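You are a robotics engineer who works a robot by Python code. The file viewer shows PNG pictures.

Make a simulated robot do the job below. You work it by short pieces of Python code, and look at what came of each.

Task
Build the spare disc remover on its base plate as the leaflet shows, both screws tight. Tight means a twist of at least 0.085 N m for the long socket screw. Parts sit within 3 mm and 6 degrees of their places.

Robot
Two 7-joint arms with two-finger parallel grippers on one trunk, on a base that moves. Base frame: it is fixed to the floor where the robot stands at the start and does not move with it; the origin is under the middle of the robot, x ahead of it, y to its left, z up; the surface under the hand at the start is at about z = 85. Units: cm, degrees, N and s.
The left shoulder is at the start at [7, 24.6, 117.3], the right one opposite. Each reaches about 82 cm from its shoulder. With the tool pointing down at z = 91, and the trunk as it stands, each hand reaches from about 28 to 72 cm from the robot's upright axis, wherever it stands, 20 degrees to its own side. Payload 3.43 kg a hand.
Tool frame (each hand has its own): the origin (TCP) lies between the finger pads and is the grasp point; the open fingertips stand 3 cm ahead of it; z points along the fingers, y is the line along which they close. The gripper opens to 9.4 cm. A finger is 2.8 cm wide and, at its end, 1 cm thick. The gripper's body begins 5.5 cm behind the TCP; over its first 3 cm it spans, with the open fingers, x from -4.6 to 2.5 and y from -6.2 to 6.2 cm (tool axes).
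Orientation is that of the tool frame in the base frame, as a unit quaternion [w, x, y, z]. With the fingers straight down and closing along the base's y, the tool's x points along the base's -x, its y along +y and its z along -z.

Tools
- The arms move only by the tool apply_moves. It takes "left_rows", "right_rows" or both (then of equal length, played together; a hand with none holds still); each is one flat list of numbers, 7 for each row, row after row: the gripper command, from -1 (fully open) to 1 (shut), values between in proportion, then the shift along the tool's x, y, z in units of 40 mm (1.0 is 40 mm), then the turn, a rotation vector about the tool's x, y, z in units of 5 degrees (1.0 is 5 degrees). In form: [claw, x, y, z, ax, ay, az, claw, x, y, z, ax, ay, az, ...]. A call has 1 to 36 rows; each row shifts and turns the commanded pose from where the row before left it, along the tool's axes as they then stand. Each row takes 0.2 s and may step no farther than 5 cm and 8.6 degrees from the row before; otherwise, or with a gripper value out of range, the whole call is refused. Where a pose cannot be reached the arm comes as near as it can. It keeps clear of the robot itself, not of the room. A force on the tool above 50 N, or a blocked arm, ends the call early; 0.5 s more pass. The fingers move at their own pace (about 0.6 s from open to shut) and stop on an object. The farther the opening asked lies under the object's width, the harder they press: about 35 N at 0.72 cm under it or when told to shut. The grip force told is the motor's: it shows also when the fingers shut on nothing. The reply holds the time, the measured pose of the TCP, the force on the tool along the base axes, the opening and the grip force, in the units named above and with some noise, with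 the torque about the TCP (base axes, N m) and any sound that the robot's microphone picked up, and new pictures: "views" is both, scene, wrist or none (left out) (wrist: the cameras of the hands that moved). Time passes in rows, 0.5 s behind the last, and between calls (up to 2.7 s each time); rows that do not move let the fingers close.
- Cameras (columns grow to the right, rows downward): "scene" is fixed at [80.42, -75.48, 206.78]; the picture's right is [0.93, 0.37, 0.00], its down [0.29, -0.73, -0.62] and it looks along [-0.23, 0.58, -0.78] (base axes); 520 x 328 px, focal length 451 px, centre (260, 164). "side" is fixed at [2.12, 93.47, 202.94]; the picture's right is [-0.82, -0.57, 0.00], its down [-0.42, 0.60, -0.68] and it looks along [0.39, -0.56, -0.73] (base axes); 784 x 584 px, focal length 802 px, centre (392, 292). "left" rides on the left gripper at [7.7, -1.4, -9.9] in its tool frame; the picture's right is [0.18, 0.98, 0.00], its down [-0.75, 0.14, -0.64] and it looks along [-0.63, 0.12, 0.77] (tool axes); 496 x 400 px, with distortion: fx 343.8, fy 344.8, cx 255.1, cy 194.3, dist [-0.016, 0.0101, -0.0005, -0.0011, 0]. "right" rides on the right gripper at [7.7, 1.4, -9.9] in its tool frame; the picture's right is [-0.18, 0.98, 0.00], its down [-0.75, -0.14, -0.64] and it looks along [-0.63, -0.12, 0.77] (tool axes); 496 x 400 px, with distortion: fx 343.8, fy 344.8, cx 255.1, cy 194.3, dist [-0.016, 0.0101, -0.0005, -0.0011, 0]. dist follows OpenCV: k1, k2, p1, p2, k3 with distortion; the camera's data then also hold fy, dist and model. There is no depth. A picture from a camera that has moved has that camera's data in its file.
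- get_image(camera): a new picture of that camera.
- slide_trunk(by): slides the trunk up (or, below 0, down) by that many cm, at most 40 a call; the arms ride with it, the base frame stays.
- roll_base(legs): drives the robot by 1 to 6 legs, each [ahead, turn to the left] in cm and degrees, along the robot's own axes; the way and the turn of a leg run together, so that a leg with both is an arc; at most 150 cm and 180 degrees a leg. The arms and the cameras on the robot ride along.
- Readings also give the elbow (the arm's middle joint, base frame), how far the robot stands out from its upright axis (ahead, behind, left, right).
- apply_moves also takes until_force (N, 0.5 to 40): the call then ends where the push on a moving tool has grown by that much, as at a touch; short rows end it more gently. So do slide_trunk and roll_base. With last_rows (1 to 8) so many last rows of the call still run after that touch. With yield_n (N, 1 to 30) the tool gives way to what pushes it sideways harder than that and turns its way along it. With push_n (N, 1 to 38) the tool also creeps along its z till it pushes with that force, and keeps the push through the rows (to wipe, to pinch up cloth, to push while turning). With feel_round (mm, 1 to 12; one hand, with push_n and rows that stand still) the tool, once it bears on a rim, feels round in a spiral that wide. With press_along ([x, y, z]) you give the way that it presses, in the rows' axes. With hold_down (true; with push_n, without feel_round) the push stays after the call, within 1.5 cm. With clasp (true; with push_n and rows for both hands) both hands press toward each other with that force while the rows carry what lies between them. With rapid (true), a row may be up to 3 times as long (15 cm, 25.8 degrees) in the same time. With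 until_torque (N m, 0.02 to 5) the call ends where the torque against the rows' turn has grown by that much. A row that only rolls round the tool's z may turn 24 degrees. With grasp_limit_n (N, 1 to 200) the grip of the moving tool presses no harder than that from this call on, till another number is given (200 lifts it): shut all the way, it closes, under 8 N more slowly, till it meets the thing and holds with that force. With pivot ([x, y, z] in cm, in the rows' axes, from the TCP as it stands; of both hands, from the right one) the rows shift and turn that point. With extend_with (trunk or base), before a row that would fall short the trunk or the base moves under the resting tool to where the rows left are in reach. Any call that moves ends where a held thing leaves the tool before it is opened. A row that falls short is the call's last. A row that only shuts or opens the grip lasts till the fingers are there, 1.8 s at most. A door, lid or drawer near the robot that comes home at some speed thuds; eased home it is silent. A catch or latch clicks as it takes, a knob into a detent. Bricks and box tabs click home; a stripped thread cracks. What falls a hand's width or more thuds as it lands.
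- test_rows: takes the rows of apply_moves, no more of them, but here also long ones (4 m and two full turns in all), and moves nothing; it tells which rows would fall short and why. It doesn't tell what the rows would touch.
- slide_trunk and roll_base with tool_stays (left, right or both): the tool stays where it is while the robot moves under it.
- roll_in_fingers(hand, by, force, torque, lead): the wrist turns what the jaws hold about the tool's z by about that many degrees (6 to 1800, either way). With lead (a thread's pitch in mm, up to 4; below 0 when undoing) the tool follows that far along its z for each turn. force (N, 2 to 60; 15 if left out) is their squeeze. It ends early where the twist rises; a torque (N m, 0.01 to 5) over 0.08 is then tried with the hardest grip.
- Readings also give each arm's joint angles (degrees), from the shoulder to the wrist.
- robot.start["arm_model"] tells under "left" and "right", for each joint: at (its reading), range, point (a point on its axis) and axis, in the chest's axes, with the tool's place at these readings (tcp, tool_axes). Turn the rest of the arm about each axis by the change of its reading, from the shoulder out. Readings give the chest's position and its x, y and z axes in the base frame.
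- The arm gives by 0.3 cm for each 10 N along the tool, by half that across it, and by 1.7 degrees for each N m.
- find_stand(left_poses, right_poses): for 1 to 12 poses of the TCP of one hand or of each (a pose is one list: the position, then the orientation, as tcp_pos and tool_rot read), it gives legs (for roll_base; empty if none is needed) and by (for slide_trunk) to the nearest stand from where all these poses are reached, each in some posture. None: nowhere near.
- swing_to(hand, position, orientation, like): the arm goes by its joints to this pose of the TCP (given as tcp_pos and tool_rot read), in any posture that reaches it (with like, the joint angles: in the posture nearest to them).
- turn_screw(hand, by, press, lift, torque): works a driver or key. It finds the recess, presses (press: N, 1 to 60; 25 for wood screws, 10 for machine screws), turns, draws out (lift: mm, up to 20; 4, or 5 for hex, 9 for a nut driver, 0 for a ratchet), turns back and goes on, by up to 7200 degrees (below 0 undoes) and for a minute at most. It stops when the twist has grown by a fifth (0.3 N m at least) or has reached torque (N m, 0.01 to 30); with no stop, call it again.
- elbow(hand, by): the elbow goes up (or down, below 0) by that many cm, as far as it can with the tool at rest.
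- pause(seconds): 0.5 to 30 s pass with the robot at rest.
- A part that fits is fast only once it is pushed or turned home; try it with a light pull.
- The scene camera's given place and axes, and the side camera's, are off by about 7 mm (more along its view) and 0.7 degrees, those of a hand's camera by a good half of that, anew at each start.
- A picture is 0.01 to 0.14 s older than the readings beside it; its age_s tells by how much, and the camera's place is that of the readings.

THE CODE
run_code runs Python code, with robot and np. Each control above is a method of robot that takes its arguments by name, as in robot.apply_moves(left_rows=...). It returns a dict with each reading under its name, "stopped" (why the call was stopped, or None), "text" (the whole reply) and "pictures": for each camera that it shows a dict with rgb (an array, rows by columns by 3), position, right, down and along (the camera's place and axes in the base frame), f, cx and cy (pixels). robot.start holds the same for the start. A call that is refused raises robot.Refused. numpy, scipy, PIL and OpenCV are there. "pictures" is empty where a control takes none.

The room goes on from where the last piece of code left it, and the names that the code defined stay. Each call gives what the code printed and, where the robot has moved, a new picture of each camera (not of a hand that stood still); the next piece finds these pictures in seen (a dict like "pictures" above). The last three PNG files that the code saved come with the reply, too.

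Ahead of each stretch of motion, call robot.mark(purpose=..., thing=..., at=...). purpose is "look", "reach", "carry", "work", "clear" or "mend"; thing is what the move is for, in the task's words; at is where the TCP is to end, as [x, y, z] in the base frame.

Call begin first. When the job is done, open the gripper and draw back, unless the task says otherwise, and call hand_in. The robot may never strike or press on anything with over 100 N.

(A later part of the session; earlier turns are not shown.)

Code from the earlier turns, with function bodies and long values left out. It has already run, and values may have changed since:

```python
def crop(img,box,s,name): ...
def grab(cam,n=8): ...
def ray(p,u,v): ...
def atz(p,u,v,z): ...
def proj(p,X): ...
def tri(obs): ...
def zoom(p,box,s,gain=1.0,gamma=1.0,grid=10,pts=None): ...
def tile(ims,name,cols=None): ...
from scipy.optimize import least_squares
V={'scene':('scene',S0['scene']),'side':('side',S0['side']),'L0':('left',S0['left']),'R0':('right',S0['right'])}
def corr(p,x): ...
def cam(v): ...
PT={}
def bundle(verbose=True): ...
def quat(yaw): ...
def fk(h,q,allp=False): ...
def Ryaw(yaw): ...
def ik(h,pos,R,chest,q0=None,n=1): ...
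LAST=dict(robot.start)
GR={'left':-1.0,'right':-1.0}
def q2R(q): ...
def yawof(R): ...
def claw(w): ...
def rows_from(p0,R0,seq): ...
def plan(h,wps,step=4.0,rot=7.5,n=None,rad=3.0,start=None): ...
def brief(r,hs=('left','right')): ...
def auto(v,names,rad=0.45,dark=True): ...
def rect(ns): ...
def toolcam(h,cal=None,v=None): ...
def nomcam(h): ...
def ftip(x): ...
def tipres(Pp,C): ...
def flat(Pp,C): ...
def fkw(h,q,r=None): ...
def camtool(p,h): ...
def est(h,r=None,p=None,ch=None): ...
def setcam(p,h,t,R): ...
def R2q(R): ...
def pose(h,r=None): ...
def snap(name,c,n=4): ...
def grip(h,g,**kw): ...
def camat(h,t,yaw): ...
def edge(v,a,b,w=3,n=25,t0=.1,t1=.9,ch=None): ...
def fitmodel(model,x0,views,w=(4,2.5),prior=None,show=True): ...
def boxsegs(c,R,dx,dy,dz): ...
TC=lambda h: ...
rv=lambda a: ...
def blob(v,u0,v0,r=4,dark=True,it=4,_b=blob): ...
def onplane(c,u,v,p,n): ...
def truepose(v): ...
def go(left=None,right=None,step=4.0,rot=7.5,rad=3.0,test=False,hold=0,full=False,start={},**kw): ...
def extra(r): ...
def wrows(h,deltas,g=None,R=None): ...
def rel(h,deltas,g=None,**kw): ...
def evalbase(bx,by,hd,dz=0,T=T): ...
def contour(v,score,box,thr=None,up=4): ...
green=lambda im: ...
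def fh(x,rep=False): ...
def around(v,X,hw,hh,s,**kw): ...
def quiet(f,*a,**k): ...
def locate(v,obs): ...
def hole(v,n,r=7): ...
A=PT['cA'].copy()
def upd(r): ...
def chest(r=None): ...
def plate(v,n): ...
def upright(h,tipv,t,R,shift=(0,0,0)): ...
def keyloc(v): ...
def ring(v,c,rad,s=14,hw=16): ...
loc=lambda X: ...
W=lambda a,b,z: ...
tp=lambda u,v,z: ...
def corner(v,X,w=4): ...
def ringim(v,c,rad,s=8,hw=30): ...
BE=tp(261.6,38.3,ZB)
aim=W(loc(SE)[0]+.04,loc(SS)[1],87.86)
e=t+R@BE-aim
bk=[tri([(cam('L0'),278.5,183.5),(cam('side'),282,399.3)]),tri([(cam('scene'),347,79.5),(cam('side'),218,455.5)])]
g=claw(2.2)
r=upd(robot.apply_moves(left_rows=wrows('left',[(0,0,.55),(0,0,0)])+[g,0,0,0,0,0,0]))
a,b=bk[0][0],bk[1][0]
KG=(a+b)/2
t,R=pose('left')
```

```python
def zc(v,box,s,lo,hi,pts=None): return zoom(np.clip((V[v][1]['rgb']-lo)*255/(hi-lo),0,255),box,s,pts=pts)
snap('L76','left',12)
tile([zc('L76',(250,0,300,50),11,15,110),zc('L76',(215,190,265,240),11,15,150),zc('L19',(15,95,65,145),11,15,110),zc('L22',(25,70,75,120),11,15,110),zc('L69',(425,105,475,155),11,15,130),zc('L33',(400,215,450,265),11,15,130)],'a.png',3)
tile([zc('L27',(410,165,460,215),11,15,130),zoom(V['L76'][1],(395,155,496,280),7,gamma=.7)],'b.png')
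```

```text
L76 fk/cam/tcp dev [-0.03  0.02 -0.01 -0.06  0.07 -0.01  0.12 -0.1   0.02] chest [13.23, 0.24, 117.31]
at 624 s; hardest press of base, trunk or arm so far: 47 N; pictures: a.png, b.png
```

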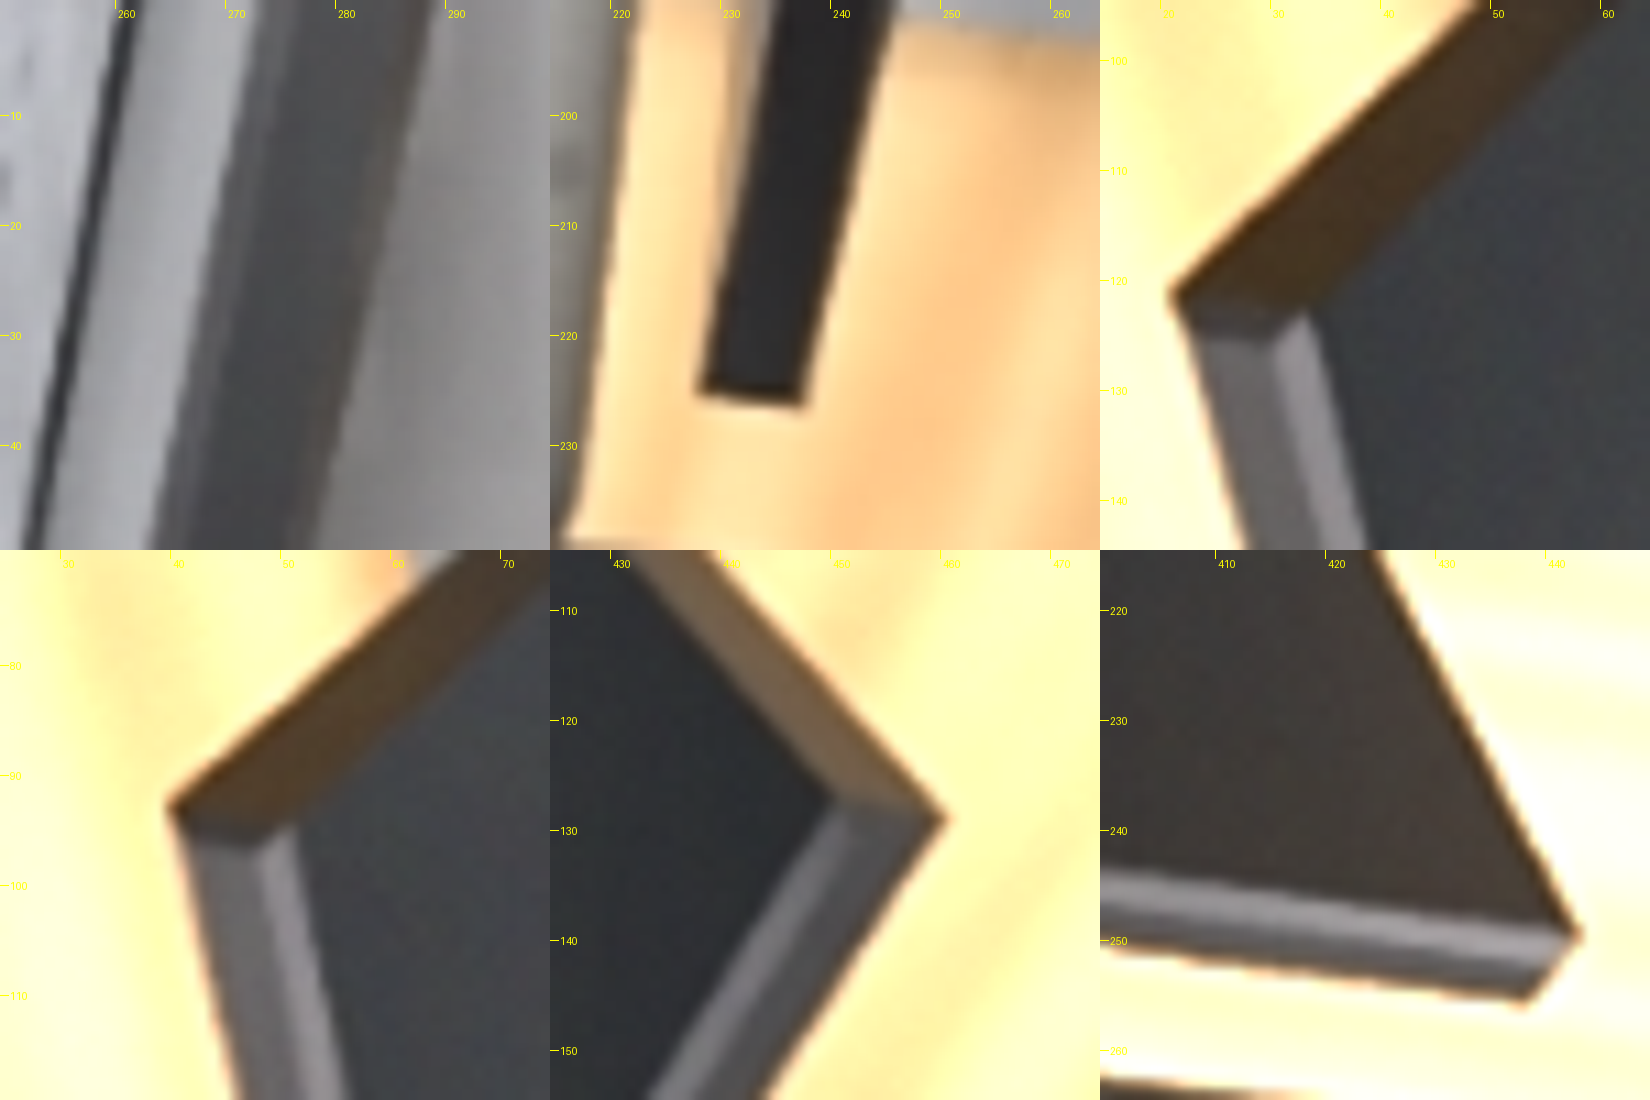

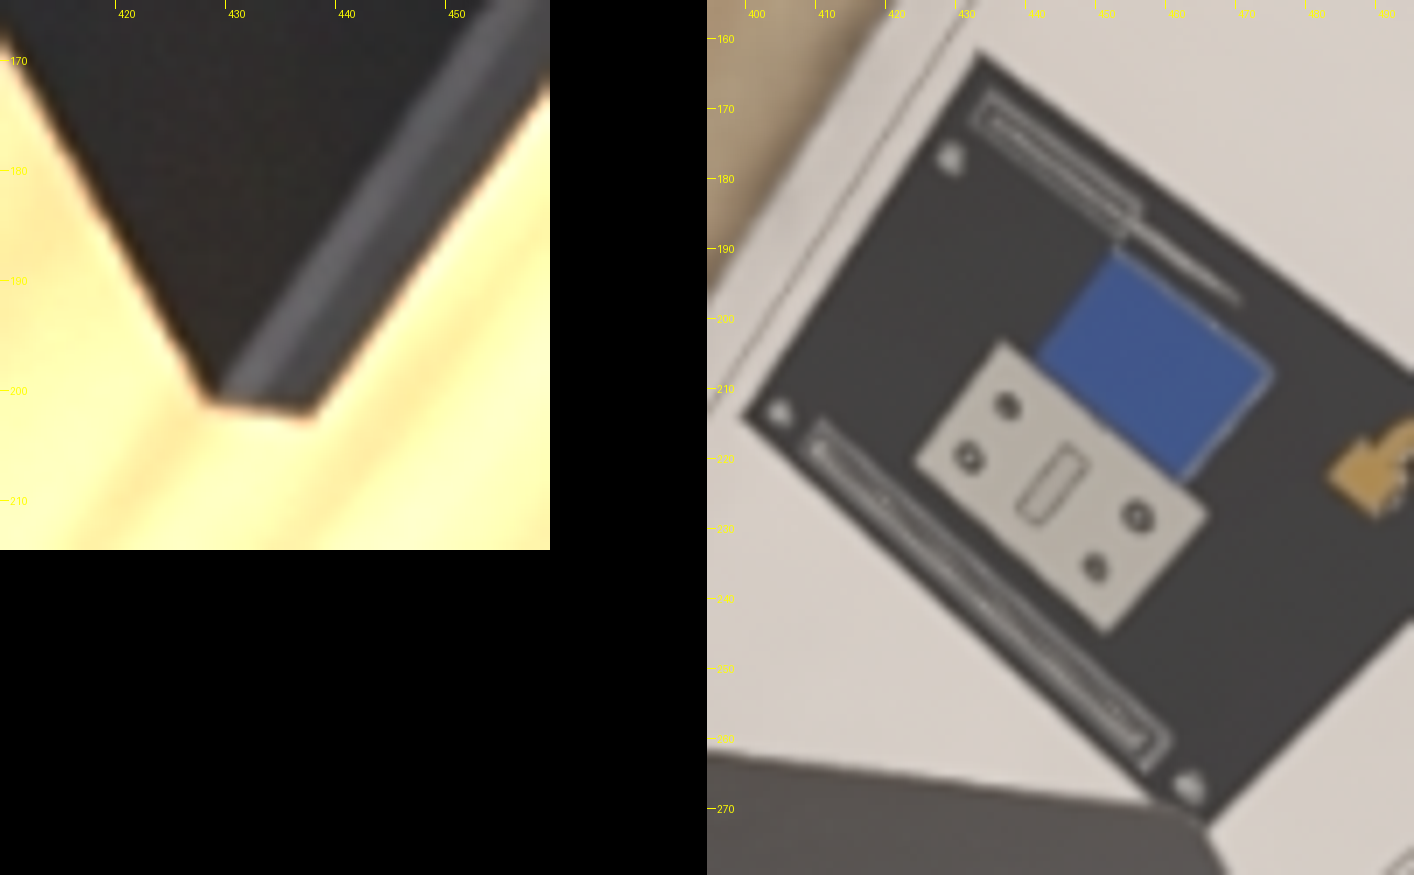

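```python
p1=atz(cam('L76'),232.8,226.3,93.8);p2=atz(cam('L76'),276,25,93.8);print(p1,p2)
e1=tri([(cam('L69'),455.6,128.2),(cam('side'),218,455.5)]);e0=tri([(cam('L22'),45.3,93.2),(cam('L27'),433.3,202)]);print(e0,e1)
KG=(e0[0]+e1[0])/2;KG[0]=p1[0]+(p2[0]-p1[0])*(KG[1]-p1[1])/(p2[1]-p1[1]);print(KG,np.linalg.norm(e0[0]-e1[0]))
tg=np.array([KG[0],KG[1],95.1]);t,R=pose('left');tg[:2]=t[:2]+(tg-t)[:2]*.6
go(left=[((tg[0],tg[1],97.3),-94,None),(tg,-94,claw(2.0))],step=1.2,rad=.4,until_force=6)
snap('L77','left');t,R=pose('left');e=R.T@(KG-t);print(e)
assert abs(e[1])<.35 and LAST['stopped'] is None and e[2]>1.05
r=upd(robot.apply_moves(left_rows=[GR['left'],0,e[1]/8,0,0,0,0, 1,0,0,0,0,0,0]));GR.update(left=1);brief(r,['left'])
assert .45<r['left_gripper_width']<.75
snap('L78','left');t,R=pose('left');KB=R.T@(np.r_[KG[:2],85.33]-t);KB[1]=0;print(KB)
LS=(PT['ls0']+PT['ls1'])/2;print(LS,loc(PT['ls0']),loc(PT['ls1']));LS[2]=87.86
robot.mark(purpose='carry',thing='black guard plate of the disc remover',at=[LS[0],LS[1],95.9])
tg=LS+[0,0,1.6]-Ryaw(-4)@KB
go(left=[((t[0],t[1],100),-94,None),((t[0]-1,t[1]-6,107.5),-72,None),((tg[0],tg[1]-.2,107.5),-4,None),(tg,-4,None)],step=3,rad=[2,3,2.5],hold=1)
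snap('L79','left');snap('R79','right',8);snap('side79','side',6);snap('scene79','scene',8)
t,R=pose('left');ax=[t+R@(KB+[s*6.94,0,0]) for s in(1,-1)]+[PT['ls0'],PT['ls1']]
tile([zoom(V['L79'][1],(215,0,315,125),5,gamma=.55,pts=proj(cam('L79'),ax)),zoom(V['R79'][1],(245,200,365,280),6,gamma=.55,pts=proj(cam('R79'),ax+[PT['bFR']])),around('side79',ax,45,36,8,gamma=.6),around('scene79',ax,30,22,12,gamma=.6)],'a.png',2)
```

```text
[61.56 40.79 93.8 ] [62.38 52.14 93.8 ]
(array([61.47, 40.77, 93.81]), [array([-0.6,  0.1]), array([-0.6, -0.2])]) (array([63.03, 54.31, 93.  ]), [array([ 0.3, -0.2]), array([ 0.1, -0. ])])
[62.05 47.54 93.41] 13.65569365359559
rows 4 t 625.9 stopped None
  left [62.09 47.61 95.11] yaw -93.90 tilt [ 0.28 -0.01] F [-0.5, -0.5, 0.3] T [0.0, 0.01, -0.03] w 2.08 g 0.1 q [131.3, 31.9, 11.2, 81.5, -19.5, -63.7, -80.6]
   >> hardest press of base, trunk or arm so far: 47 N
   >> stops so far: 1
L77 fk/cam/tcp dev [-0.03 -0.06 -0.   -0.01  0.05 -0.01  0.07  0.08  0.02] chest [13.23, 0.25, 117.31]
[-0.07 -0.04  1.7 ]
t 626.6 stopped None
  left [62.04 47.66 95.2 ] yaw -93.93 tilt [0.15 0.29] F [-1.0, 0.1, 0.1] T [-0.12, 0.05, -0.03] w 0.54 g 35.3 q [131.5, 31.7, 11.0, 81.6, -19.6, -63.7, -80.5]
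L78 fk/cam/tcp dev [ 0.   -0.06  0.02 -0.04  0.11 -0.04  0.04  0.02  0.  ] chest [13.23, 0.24, 117.31]
[-0.17  0.    9.86]
[56.38 11.19 87.84] [-7.03 -4.88 87.8 ] [ 6.89 -4.9  87.88]
rows 19 t 630.9 stopped None
  left [56.14 10.96 99.44] yaw -4.15 tilt [0.03 0.08] F [0.5, 0.1, -1.2] T [-0.02, 0.0, -0.02] w 0.54 g 34.6 q [150.0, -11.0, 28.8, 104.7, 5.5, -51.5, 35.4]
   >> hardest press of base, trunk or arm so far: 47 N
   >> stops so far: 1
L79 fk/cam/tcp dev [ 0.   -0.05  0.02 -0.03  0.08  0.03  0.02  0.02 -0.06] chest [13.24, 0.25, 117.3]
R79 fk/cam/tcp dev [-0.04 -0.04  0.02  0.01  0.12 -0.1   0.08 -0.03  0.06] chest [13.24, 0.25, 117.3]
at 631 s; hardest press of base, trunk or arm so far: 47 N; pictures: scene, left, side, a.png
```

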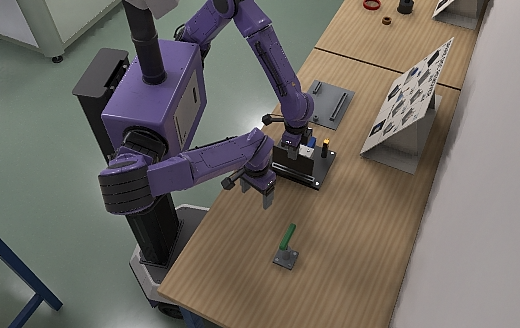

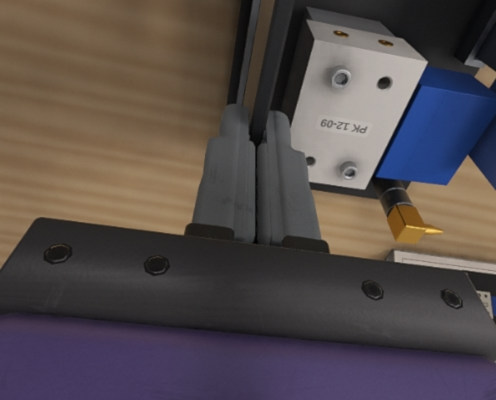

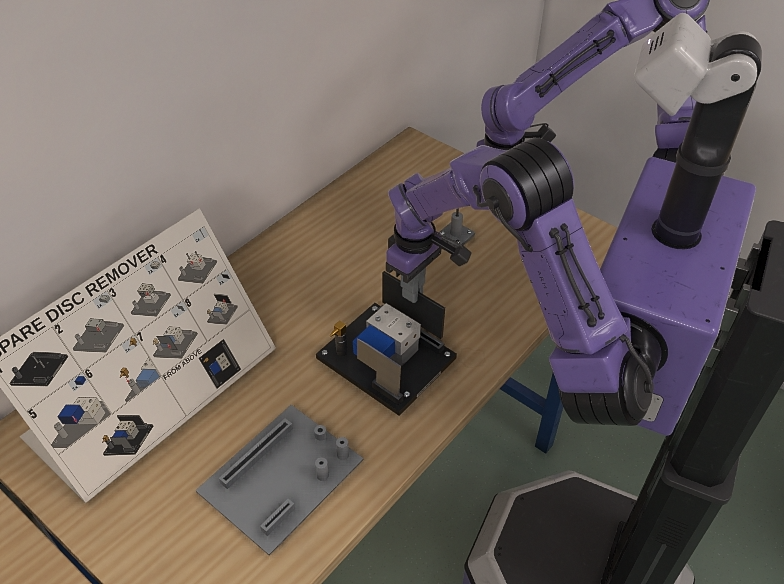

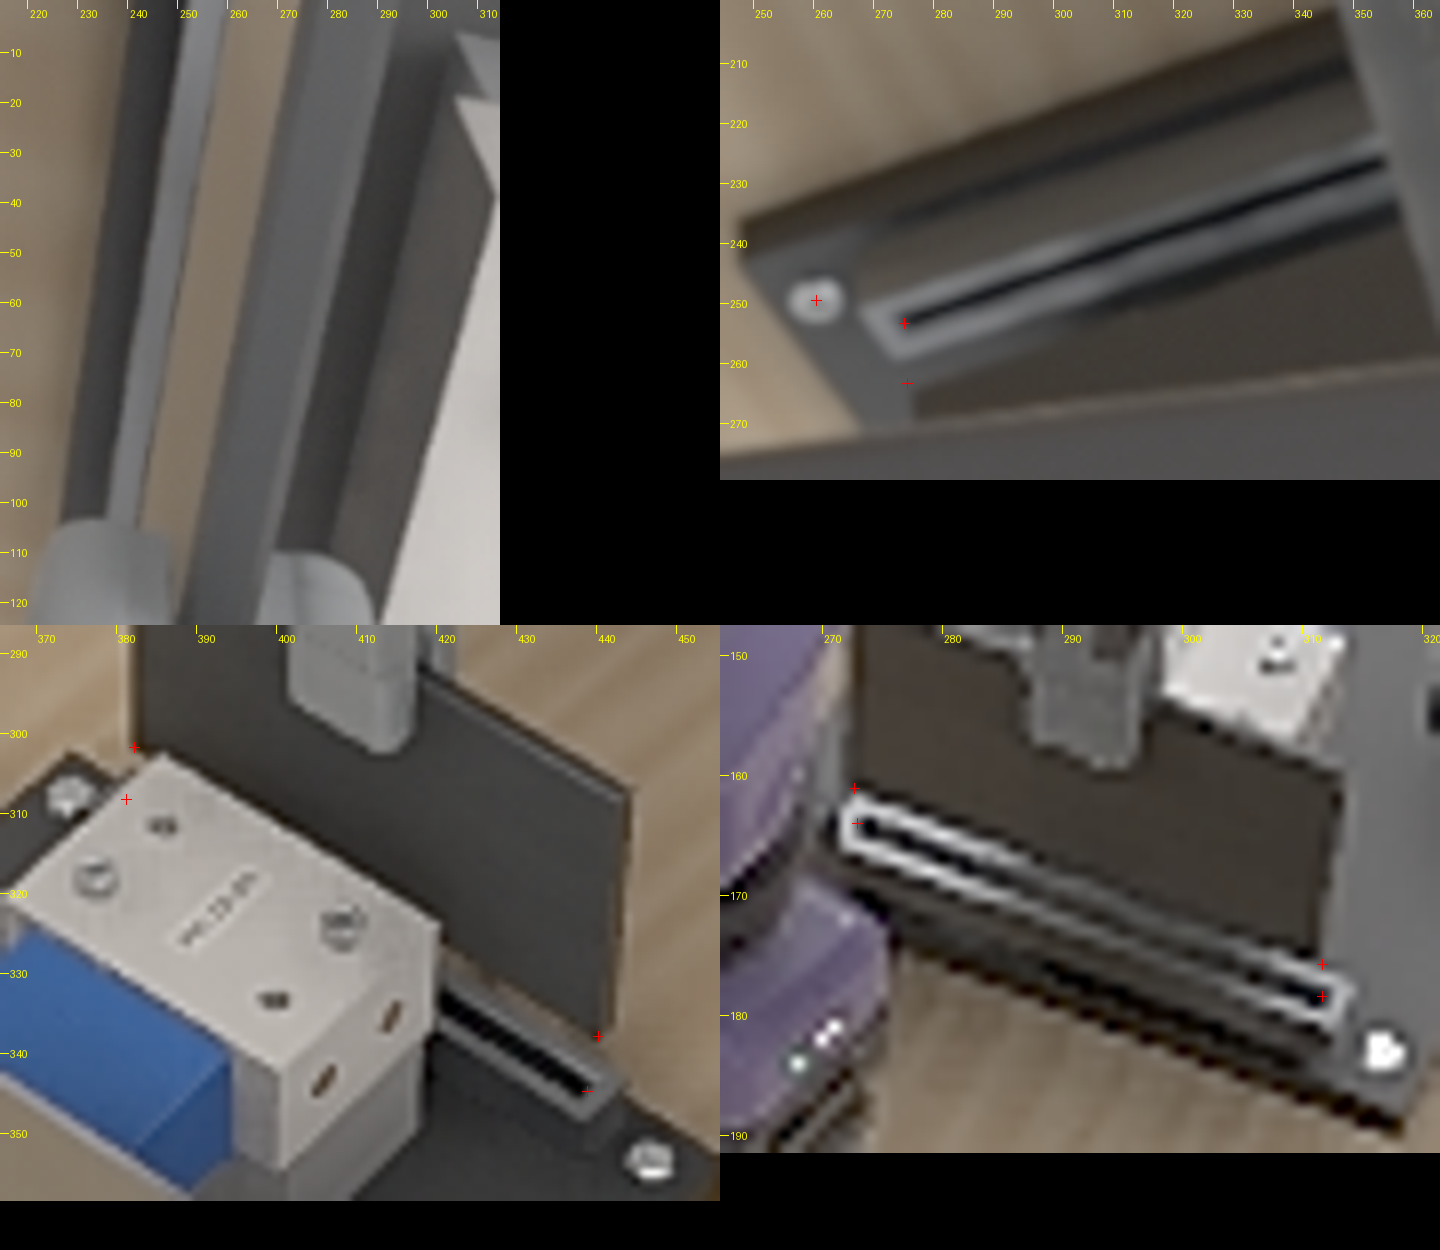

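```python
c=TC('left');print('bottom edge',[tp(*u,9.86) for u in edge('L79',(259.5,3),(242.5,100),w=3,n=4)])
print('top edges',[tp(*u,1.45) for u in edge('L79',(273,3),(252,110),w=3,n=2)],[tp(*u,1.45) for u in edge('L79',(292.5,10),(270,105),w=3,n=2)])
print('rim',[loc(atz(cam(v),*u,87.86)) for v,u in(('L16',(439.2,17.7)),('L16',(421.5,56.3)),('L26',(164.7,118.8)),('L26',(165,142.3)),('R9',(69.3,23.5)),('R79',(267.5,251.2)),('R79',(274.3,259.5)))])
print('slot end',[loc(atz(cam('L16'),*u,87.76)) for u in((422,27.3),(415,42.7))])
t,R=locate('L79',[('cpA',hole('L79','cpA',10)),(A+[0,0,.5],blob('L79',341,78,6))])
def pm(x):
    Rr=R@rv([0,x[2],0]);c0=t+R@np.array([x[0],0,9.86]);P_=lambda a,b,h:c0+Rr@np.array([a*x[1]/2,b*.3,-h])
    return [np.array(s) for s in[(P_(-1,1,0),P_(-1,1,8.4)),(P_(1,-1,0),P_(1,-1,8.4)),(P_(-1,-1,.15),P_(-1,-1,1.1)),(P_(-1,-1,0),P_(1,-1,0))]]
x=fitmodel(pm,[-.02,13.9,0],[('side79',cam('side79'),[0,1]),('R79',cam('R79'),[2,(3,.02,.2)]),('scene79',cam('scene79'),[(0,.2,.8)])],w=(2.5,2),prior=lambda x:[x[2]/.3])
print(loc(t+R@[x[0],0,9.86]),yawof(R))
```

```text
bottom edge [array([ 3.48, -0.36,  9.86]), array([ 2.15, -0.28,  9.86]), array([ 0.69, -0.28,  9.86]), array([-0.92, -0.37,  9.86])]
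top edges [array([ 5.33, -0.28,  1.45]), array([ 2.44, -0.29,  1.45])] [array([5.29, 0.32, 1.45]), array([2.71, 0.32, 1.45])]
rim [array([-7.52, -5.72, 87.86]), array([-7.57, -4.01, 87.86]), array([-7.58, -4.06, 87.86]), array([-7.54, -5.74, 87.86]), array([ 7.56, -4.02, 87.86]), array([ 7.55, -5.65, 87.86]), array([ 7.47, -3.91, 87.86])]
slot end [array([-7.01, -5.19, 87.76]), array([-7.01, -4.51, 87.76])]
L79 adj [-0.03  0.03 -0.04 -0.01  0.01  0.01] res [ 1.04  0.22 -1.06 -0.14]
side79/0 -0.24±0.31; side79/1 -0.03±0.39; R79/2 -0.13±0.18; R79/3 -1.35±0.12; scene79/0 -0.11±0.06; 
fit [ 0.14 13.98  1.71]
[-0.42 -5.15 89.64] -4.14783228522828
at 631 s; hardest press of base, trunk or arm so far: 47 N; pictures: none, as the robot has not moved
```

```python
def pm(x):
    Rr=R@rv([0,x[2],0]);c0=t+R@np.array([x[0],0,x[3]]);H=x[3]-x[4];P_=lambda a,b,h:c0+Rr@np.array([a*x[1]/2,b*.3,-h])
    return [np.array(s) for s in[(P_(-1,1,0),P_(-1,1,H-.1)),(P_(1,-1,0),P_(1,-1,H-.1)),(P_(-1,-1,.3),P_(-1,-1,1.1)),(P_(-1,-1,0),P_(1,-1,0)),(P_(-1,-.8,H-.04),P_(1,-.8,H-.04)),(P_(-1,1,0),P_(1,1,0))]]
x=fitmodel(pm,[-.02,13.9,0,9.75,1.35],[('side79',cam('side79'),[0,1,(4,.65,.97),(5,.8,.95)]),('R79',cam('R79'),[2,(3,.02,.2)]),('scene79',cam('scene79'),[(0,.2,.8),(4,.68,.85)])],w=(2.5,2),prior=lambda x:[x[2]/2,(x[1]-13.95)/.05])
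print(loc(t+R@[x[0],0,x[3]]))
sg=pm(x);around('side79',[sg[0][0],sg[0][1],sg[1][0],sg[1][1],sg[5][1]],42,44,10,gamma=.6).save('a.png')
```

```text
side79/0 -0.26±0.27; side79/1 0.05±0.33; side79/4 0.08±0.17; side79/5 -0.43±0.15; R79/2 -0.11±0.09; R79/3 -0.09±0.10; scene79/0 -0.09±0.04; scene79/4 0.26±0.09; 
fit [ 0.12 13.95  1.4  10.    1.59]
[-0.4  -5.15 89.5 ]
at 631 s; hardest press of base, trunk or arm so far: 47 N; pictures: a.png
```

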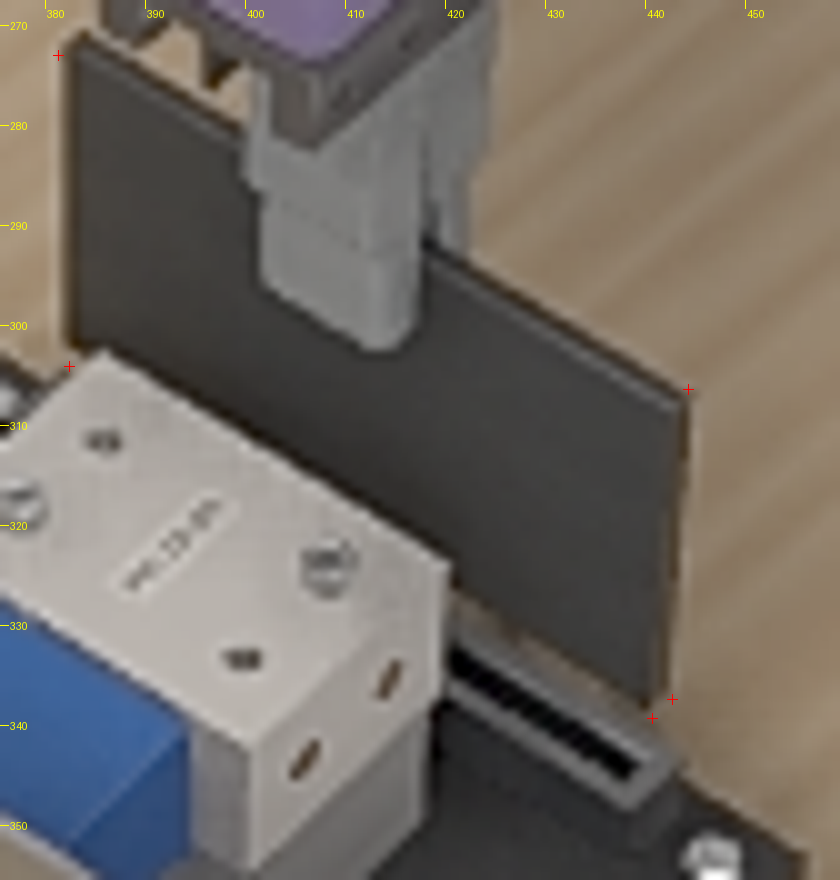

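```python
U=np.array([(381.9,301.6),(381.5,271.8),(442.2,336.6),(444.4,306.9),(440.1,338.6)])
def fc(x):
    sg=pm(x);return np.r_[(proj(cam('side79'),[sg[0][0],sg[0][1],sg[1][0],sg[1][1],sg[5][1]])-U).ravel(),(proj(cam('R79'),sg[2][1])[0,0]-276.5)*1.0,(x[1]-13.95)/.1]
s=least_squares(fc,[0,13.95,0,9.8,1.35]);print(s.x,s.fun);x=s.x
sg=pm(x)
tile([zc('R79',(262,235,322,275),12,15,90,pts=proj(cam('R79'),[sg[3][0],sg[3][0]*.8+sg[3][1]*.2,sg[3][0]*.65+sg[3][1]*.35]))],'b.png')
print(loc(t+R@[x[0],0,x[3]]))
```

```text
[-0.01 13.94 -0.2   9.64  1.43] [ 0.    0.23  0.34  0.11  0.04 -0.11  0.33 -0.08  0.14 -0.17 -0.44 -0.13]
[-0.27 -5.15 89.86]
at 631 s; hardest press of base, trunk or arm so far: 47 N; pictures: b.png
```

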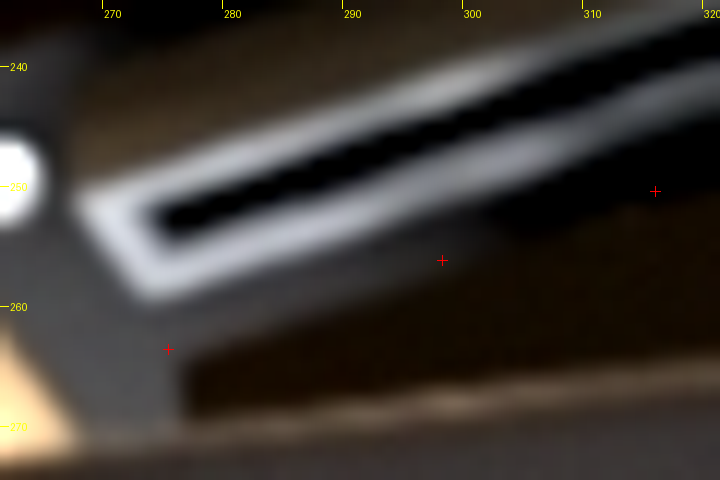

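```python
KB=np.array([.02,0,9.8]);aim=W(0,-4.86,87.86)
tg=aim+[0,0,.45]-Ryaw(-4)@KB;d=tg-t;print(d)
go(left=[(t+d*[.7,.7,1],-4.05,None)],step=.8,start={'left':(t,R)},hold=1)
snap('L80','left');snap('R80','right',8)
t,R=locate('L80',[('cpA',hole('L80','cpA',11))]);e=t+R@KB-aim;print(e,yawof(R))
P_=lambda a,b,h:t+R@(KB+[a*6.97,b*.3,-h])
print('R80 edge',edge('R80',proj(cam('R80'),P_(-1,-1,.9))[0],proj(cam('R80'),P_(-1,-1,2.2))[0],n=4).mean(0),proj(cam('R80'),P_(-1,-1,1.55)))
if np.abs(e[:2]).max()<.2:
    r=rel('left',[(-e[0]*.7,-e[1]*.7,-.08),(0,0,-.12)]+[(0,0,-.18)]*4+[(0,0,-.25)]*7,until_force=6)
    snap('L81','left');t,R=pose('left');print(t+R@KB-aim,(t+R@KB)[2])
```

```text
[ 0.33  0.29 -1.39]
rows 4 t 632.1 stopped None
  left [56.36 11.14 98.09] yaw -4.09 tilt [0.05 0.07] F [0.2, 0.1, -1.2] T [0.01, 0.01, -0.01] w 0.54 g 35.2 q [148.1, -11.7, 27.9, 104.4, 4.8, -49.5, 34.6]
   >> hardest press of base, trunk or arm so far: 47 N
   >> stops so far: 1
L80 fk/cam/tcp dev [ 0.    0.02 -0.01  0.08 -0.05  0.03 -0.09  0.02  0.  ] chest [13.24, 0.23, 117.3]
R80 fk/cam/tcp dev [-0.04 -0.04  0.02  0.01  0.11 -0.1   0.07 -0.04  0.05] chest [13.24, 0.23, 117.3]
L80 adj [ 0.07  0.03 -0.02 -0.01  0.04  0.02] res [0.14 0.07]
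[-0.09  0.02  0.47] -4.074126248698003
R80 edge [275.79 265.67] [[275.31 265.64]]
t 634.1 stopped stopped in row 7 (left hand): the force on the tool changed by as much as was asked; the commanded pose now lies on the row's line, as far along as the tool got
  left [56.42 11.32 97.4 ] yaw -4.02 tilt [-0.26 -0.19] F [-0.1, -2.1, -0.1] T [-0.2, -0.08, -0.07] w 0.54 g 34.8 q [147.1, -11.7, 27.5, 104.3, 4.6, -48.7, 34.1]
   >> hardest press of base, trunk or arm so far: 47 N
   >> stops so far: 1
   >> stopped in row 7 (left hand): the force on the tool changed by as much as was asked; the commanded pose now lies on the row's line, as far along as the tool got
L81 fk/cam/tcp dev [-0.03 -0.03  0.04 -0.02  0.08 -0.05  0.08 -0.03 -0.03] chest [13.25, 0.21, 117.29]
[-0.09  0.06 -0.26] 87.59951997476664
at 634 s; hardest press of base, trunk or arm so far: 47 N; pictures: scene, left, side
```

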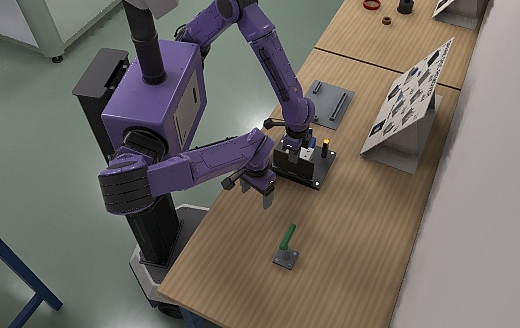

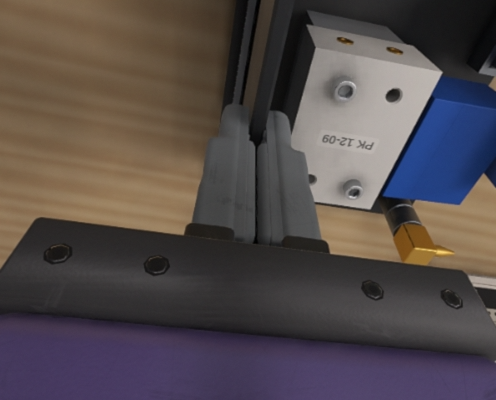

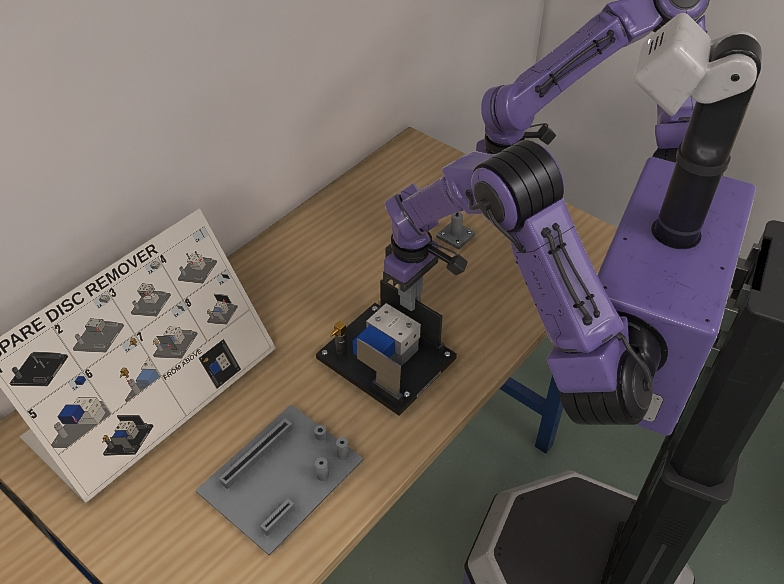

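```python
robot.mark(purpose='work',thing='black guard plate of the disc remover',at=[56.4,11.22,95.9])
r=rel('left',[(.03,-.08,0)]+[(0,0,0)]*8,push_n=10)
snap('L82','left');snap('side82','side',8);t,R=pose('left');print(t+R@KB-aim,(t+R@KB)[2])
x=[-0.01,13.94,-0.2,9.64,1.43];sg=pm(x);around('side82',[sg[0][0],sg[0][1],sg[1][0],sg[1][1],sg[5][1]],42,44,10,gamma=.6).save('a.png')
```

```text
t 636.0 stopped None
  left [56.51 11.27 95.93] yaw -4.10 tilt [-0.28 -0.2 ] F [2.8, -2.2, 10.5] T [-0.05, 0.18, -0.01] w 0.54 g 35.1 q [144.9, -12.7, 26.8, 103.8, 3.8, -46.6, 33.4]
   >> left_mean force: [0.92, -0.79, 1.01]
   >> right_mean force: [0.15, 0.19, -0.14]
   >> hardest press of base, trunk or arm so far: 47 N
   >> stops so far: 1
L82 fk/cam/tcp dev [ 0.01  0.03 -0.04 -0.04 -0.03  0.01  0.02 -0.03  0.07] chest [13.18, 0.21, 117.32]
[-0.01  0.01 -1.73] 86.13398328777895
at 636 s; hardest press of base, trunk or arm so far: 47 N; pictures: scene, left, side, a.png
```

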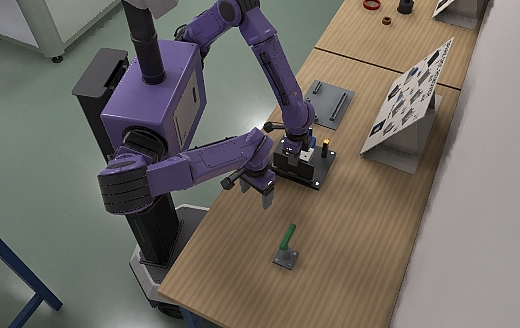

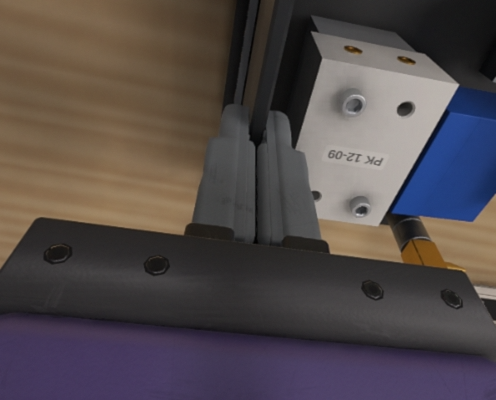

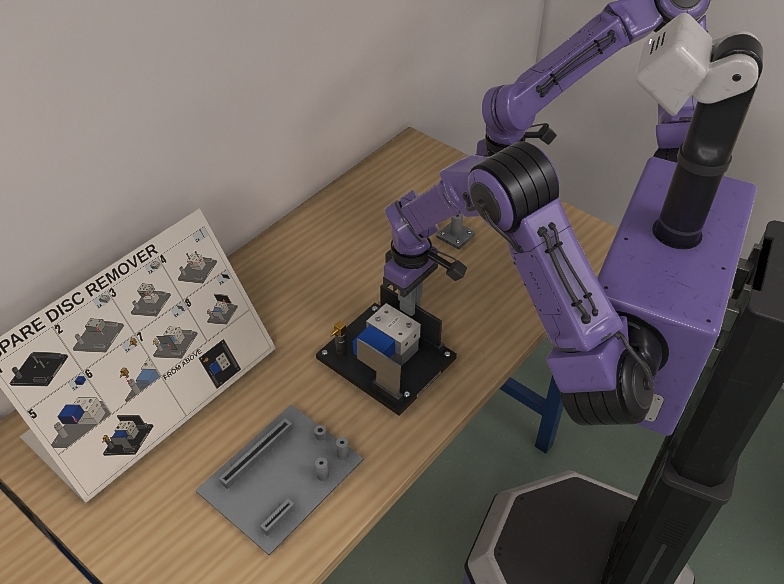

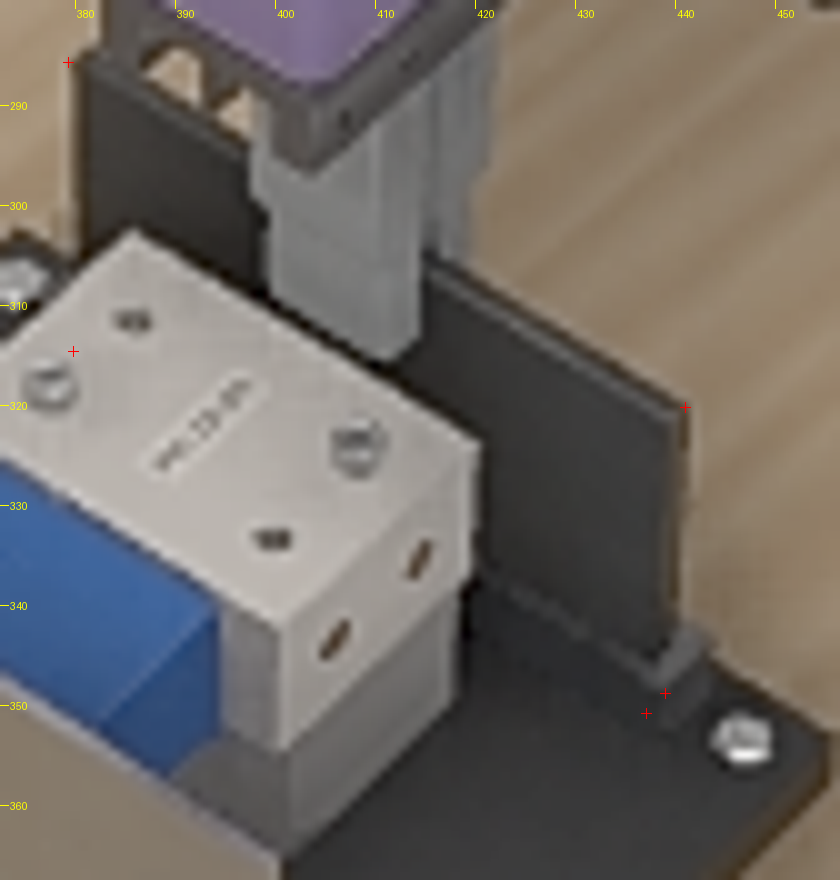

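```python
robot.mark(purpose='clear',thing='black guard plate of the disc remover',at=[50,15,111])
g=claw(1.45)
r=upd(robot.apply_moves(left_rows=wrows('left',[(0,-.04,.35),(0,0,0)])+[g,0,0,0,0,0,0]));GR['left']=g;brief(r,['left']);extra(r)
t,R=pose('left')
go(left=[((t[0],t[1],102),-4,None),((50.5,15,111),-4,-1)],step=2.5,rad=2)
snap('L83','left',8);snap('side83','side',8);snap('scene83','scene',8)
zoom(V['L83'][1],(130,0,400,200),4.5,gamma=.6).save('a.png')
tile([zoom(V['side83'][1],(305,275,465,420),6,gamma=.7),zoom(V['scene83'][1],(255,110,345,195),10,gamma=.7)],'b.png')
```

```text
t 637.0 stopped None
  left [56.43 11.23 95.87] yaw -4.05 tilt [-0.26 -0.22] F [0.1, -0.1, 0.5] T [0.0, -0.02, 0.01] w 1.43 g 0.0 q [145.1, -12.8, 26.9, 104.0, 3.9, -46.4, 33.5]
   >> left_mean force: [0.5, -0.38, 0.84]
   >> right_mean force: [0.38, -0.1, 0.21]
   >> hardest press of base, trunk or arm so far: 47 N
   >> stops so far: 1
rows 9 t 639.7 stopped None
  left [ 50.5   14.97 111.18] yaw -4.08 tilt [0.34 0.06] F [0.4, 0.1, 0.6] T [0.0, -0.02, -0.03] w 9.36 g 0.1 q [168.0, 7.0, 33.1, 115.7, 4.2, -68.7, 44.2]
   >> hardest press of base, trunk or arm so far: 47 N
   >> stops so far: 1
L83 fk/cam/tcp dev [-0.04 -0.04  0.03  0.02  0.05 -0.06  0.06  0.04  0.01] chest [13.24, 0.18, 117.39]
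at 640 s; hardest press of base, trunk or arm so far: 47 N; pictures: scene, left, side, a.png, b.png
```

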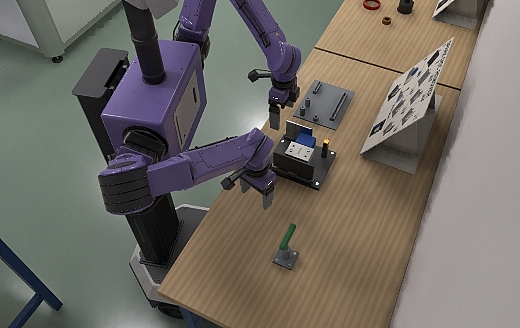

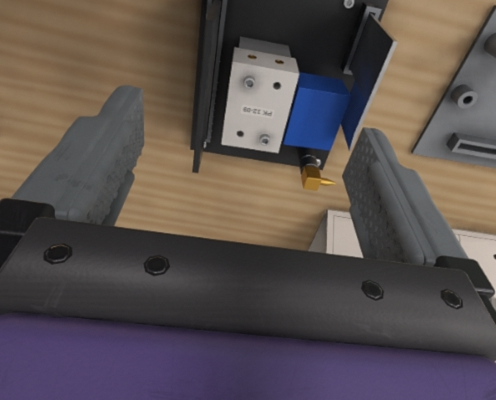

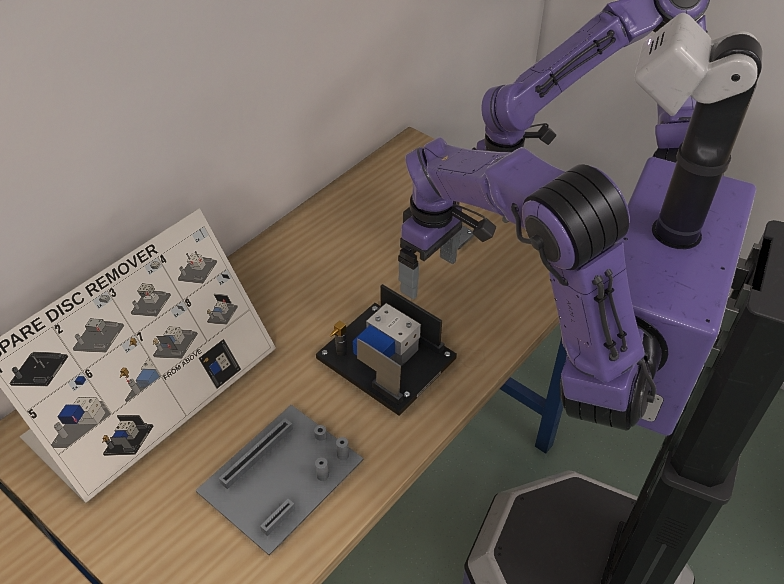

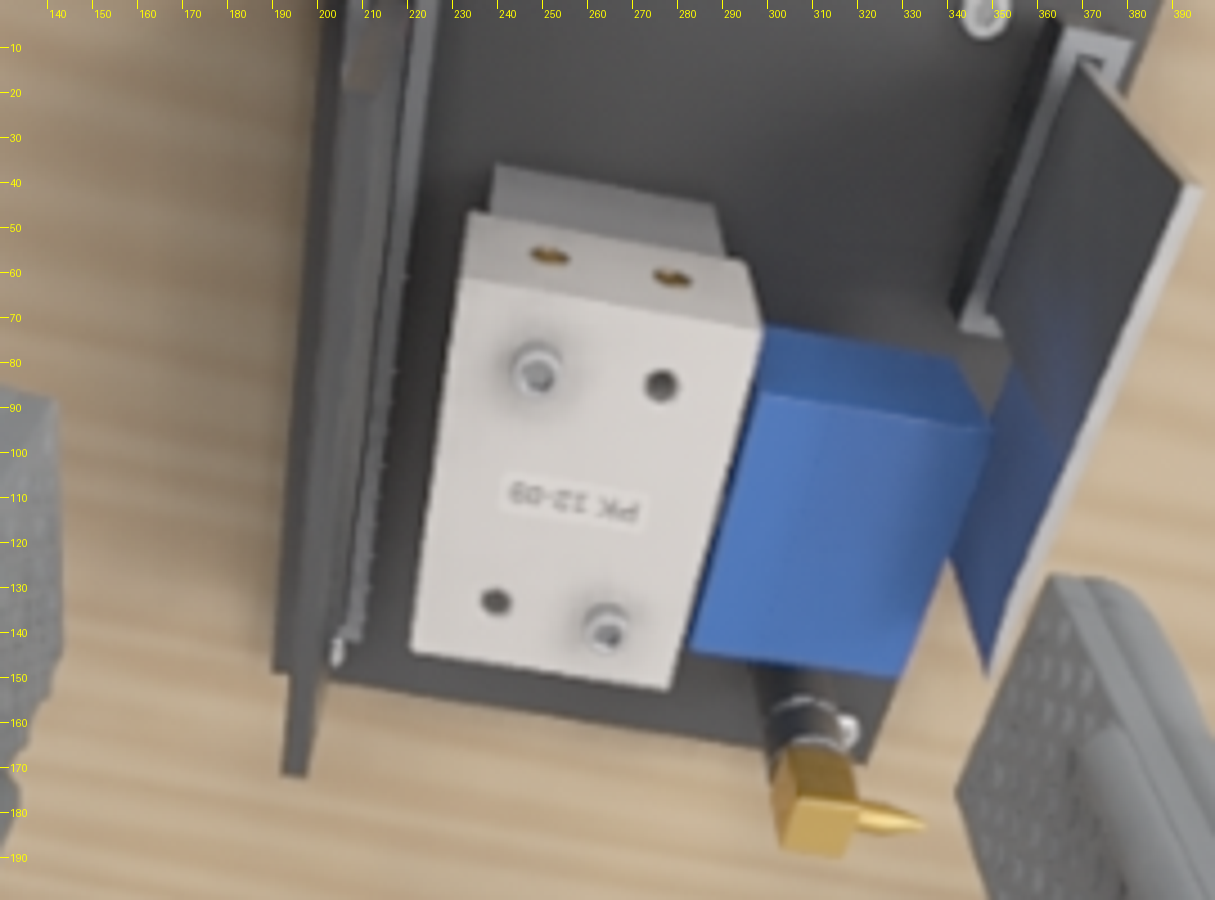

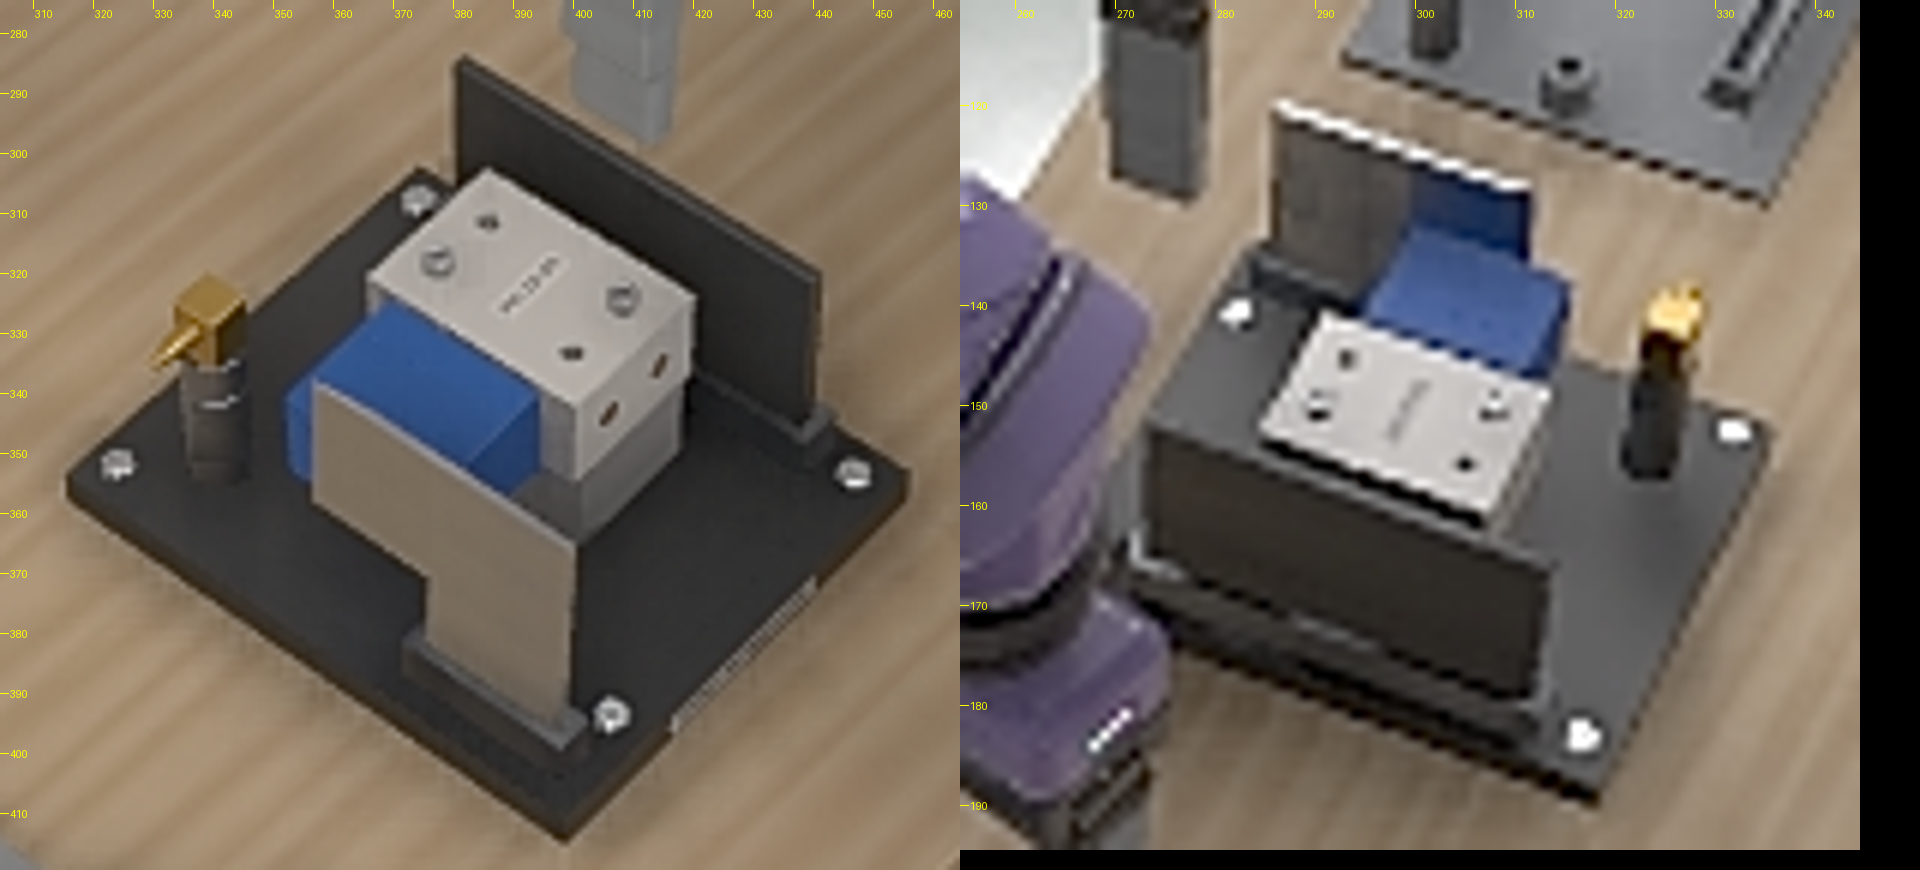

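```python
from PIL import Image
for cam in ["side","scene","left"]:
    r = robot.get_image(camera=cam)
    p = r["pictures"][cam]
    im = Image.fromarray(np.asarray(p["rgb"]).astype("uint8"))
    im = im.resize((im.width*2, im.height*2), Image.LANCZOS)
    im.save(f"final_{cam}.png")
print(r["text"][:1500])
```

```text
taken
at 640 s; hardest press of base, trunk or arm so far: 47 N; pictures: final_side.png, final_scene.png, final_left.png
```

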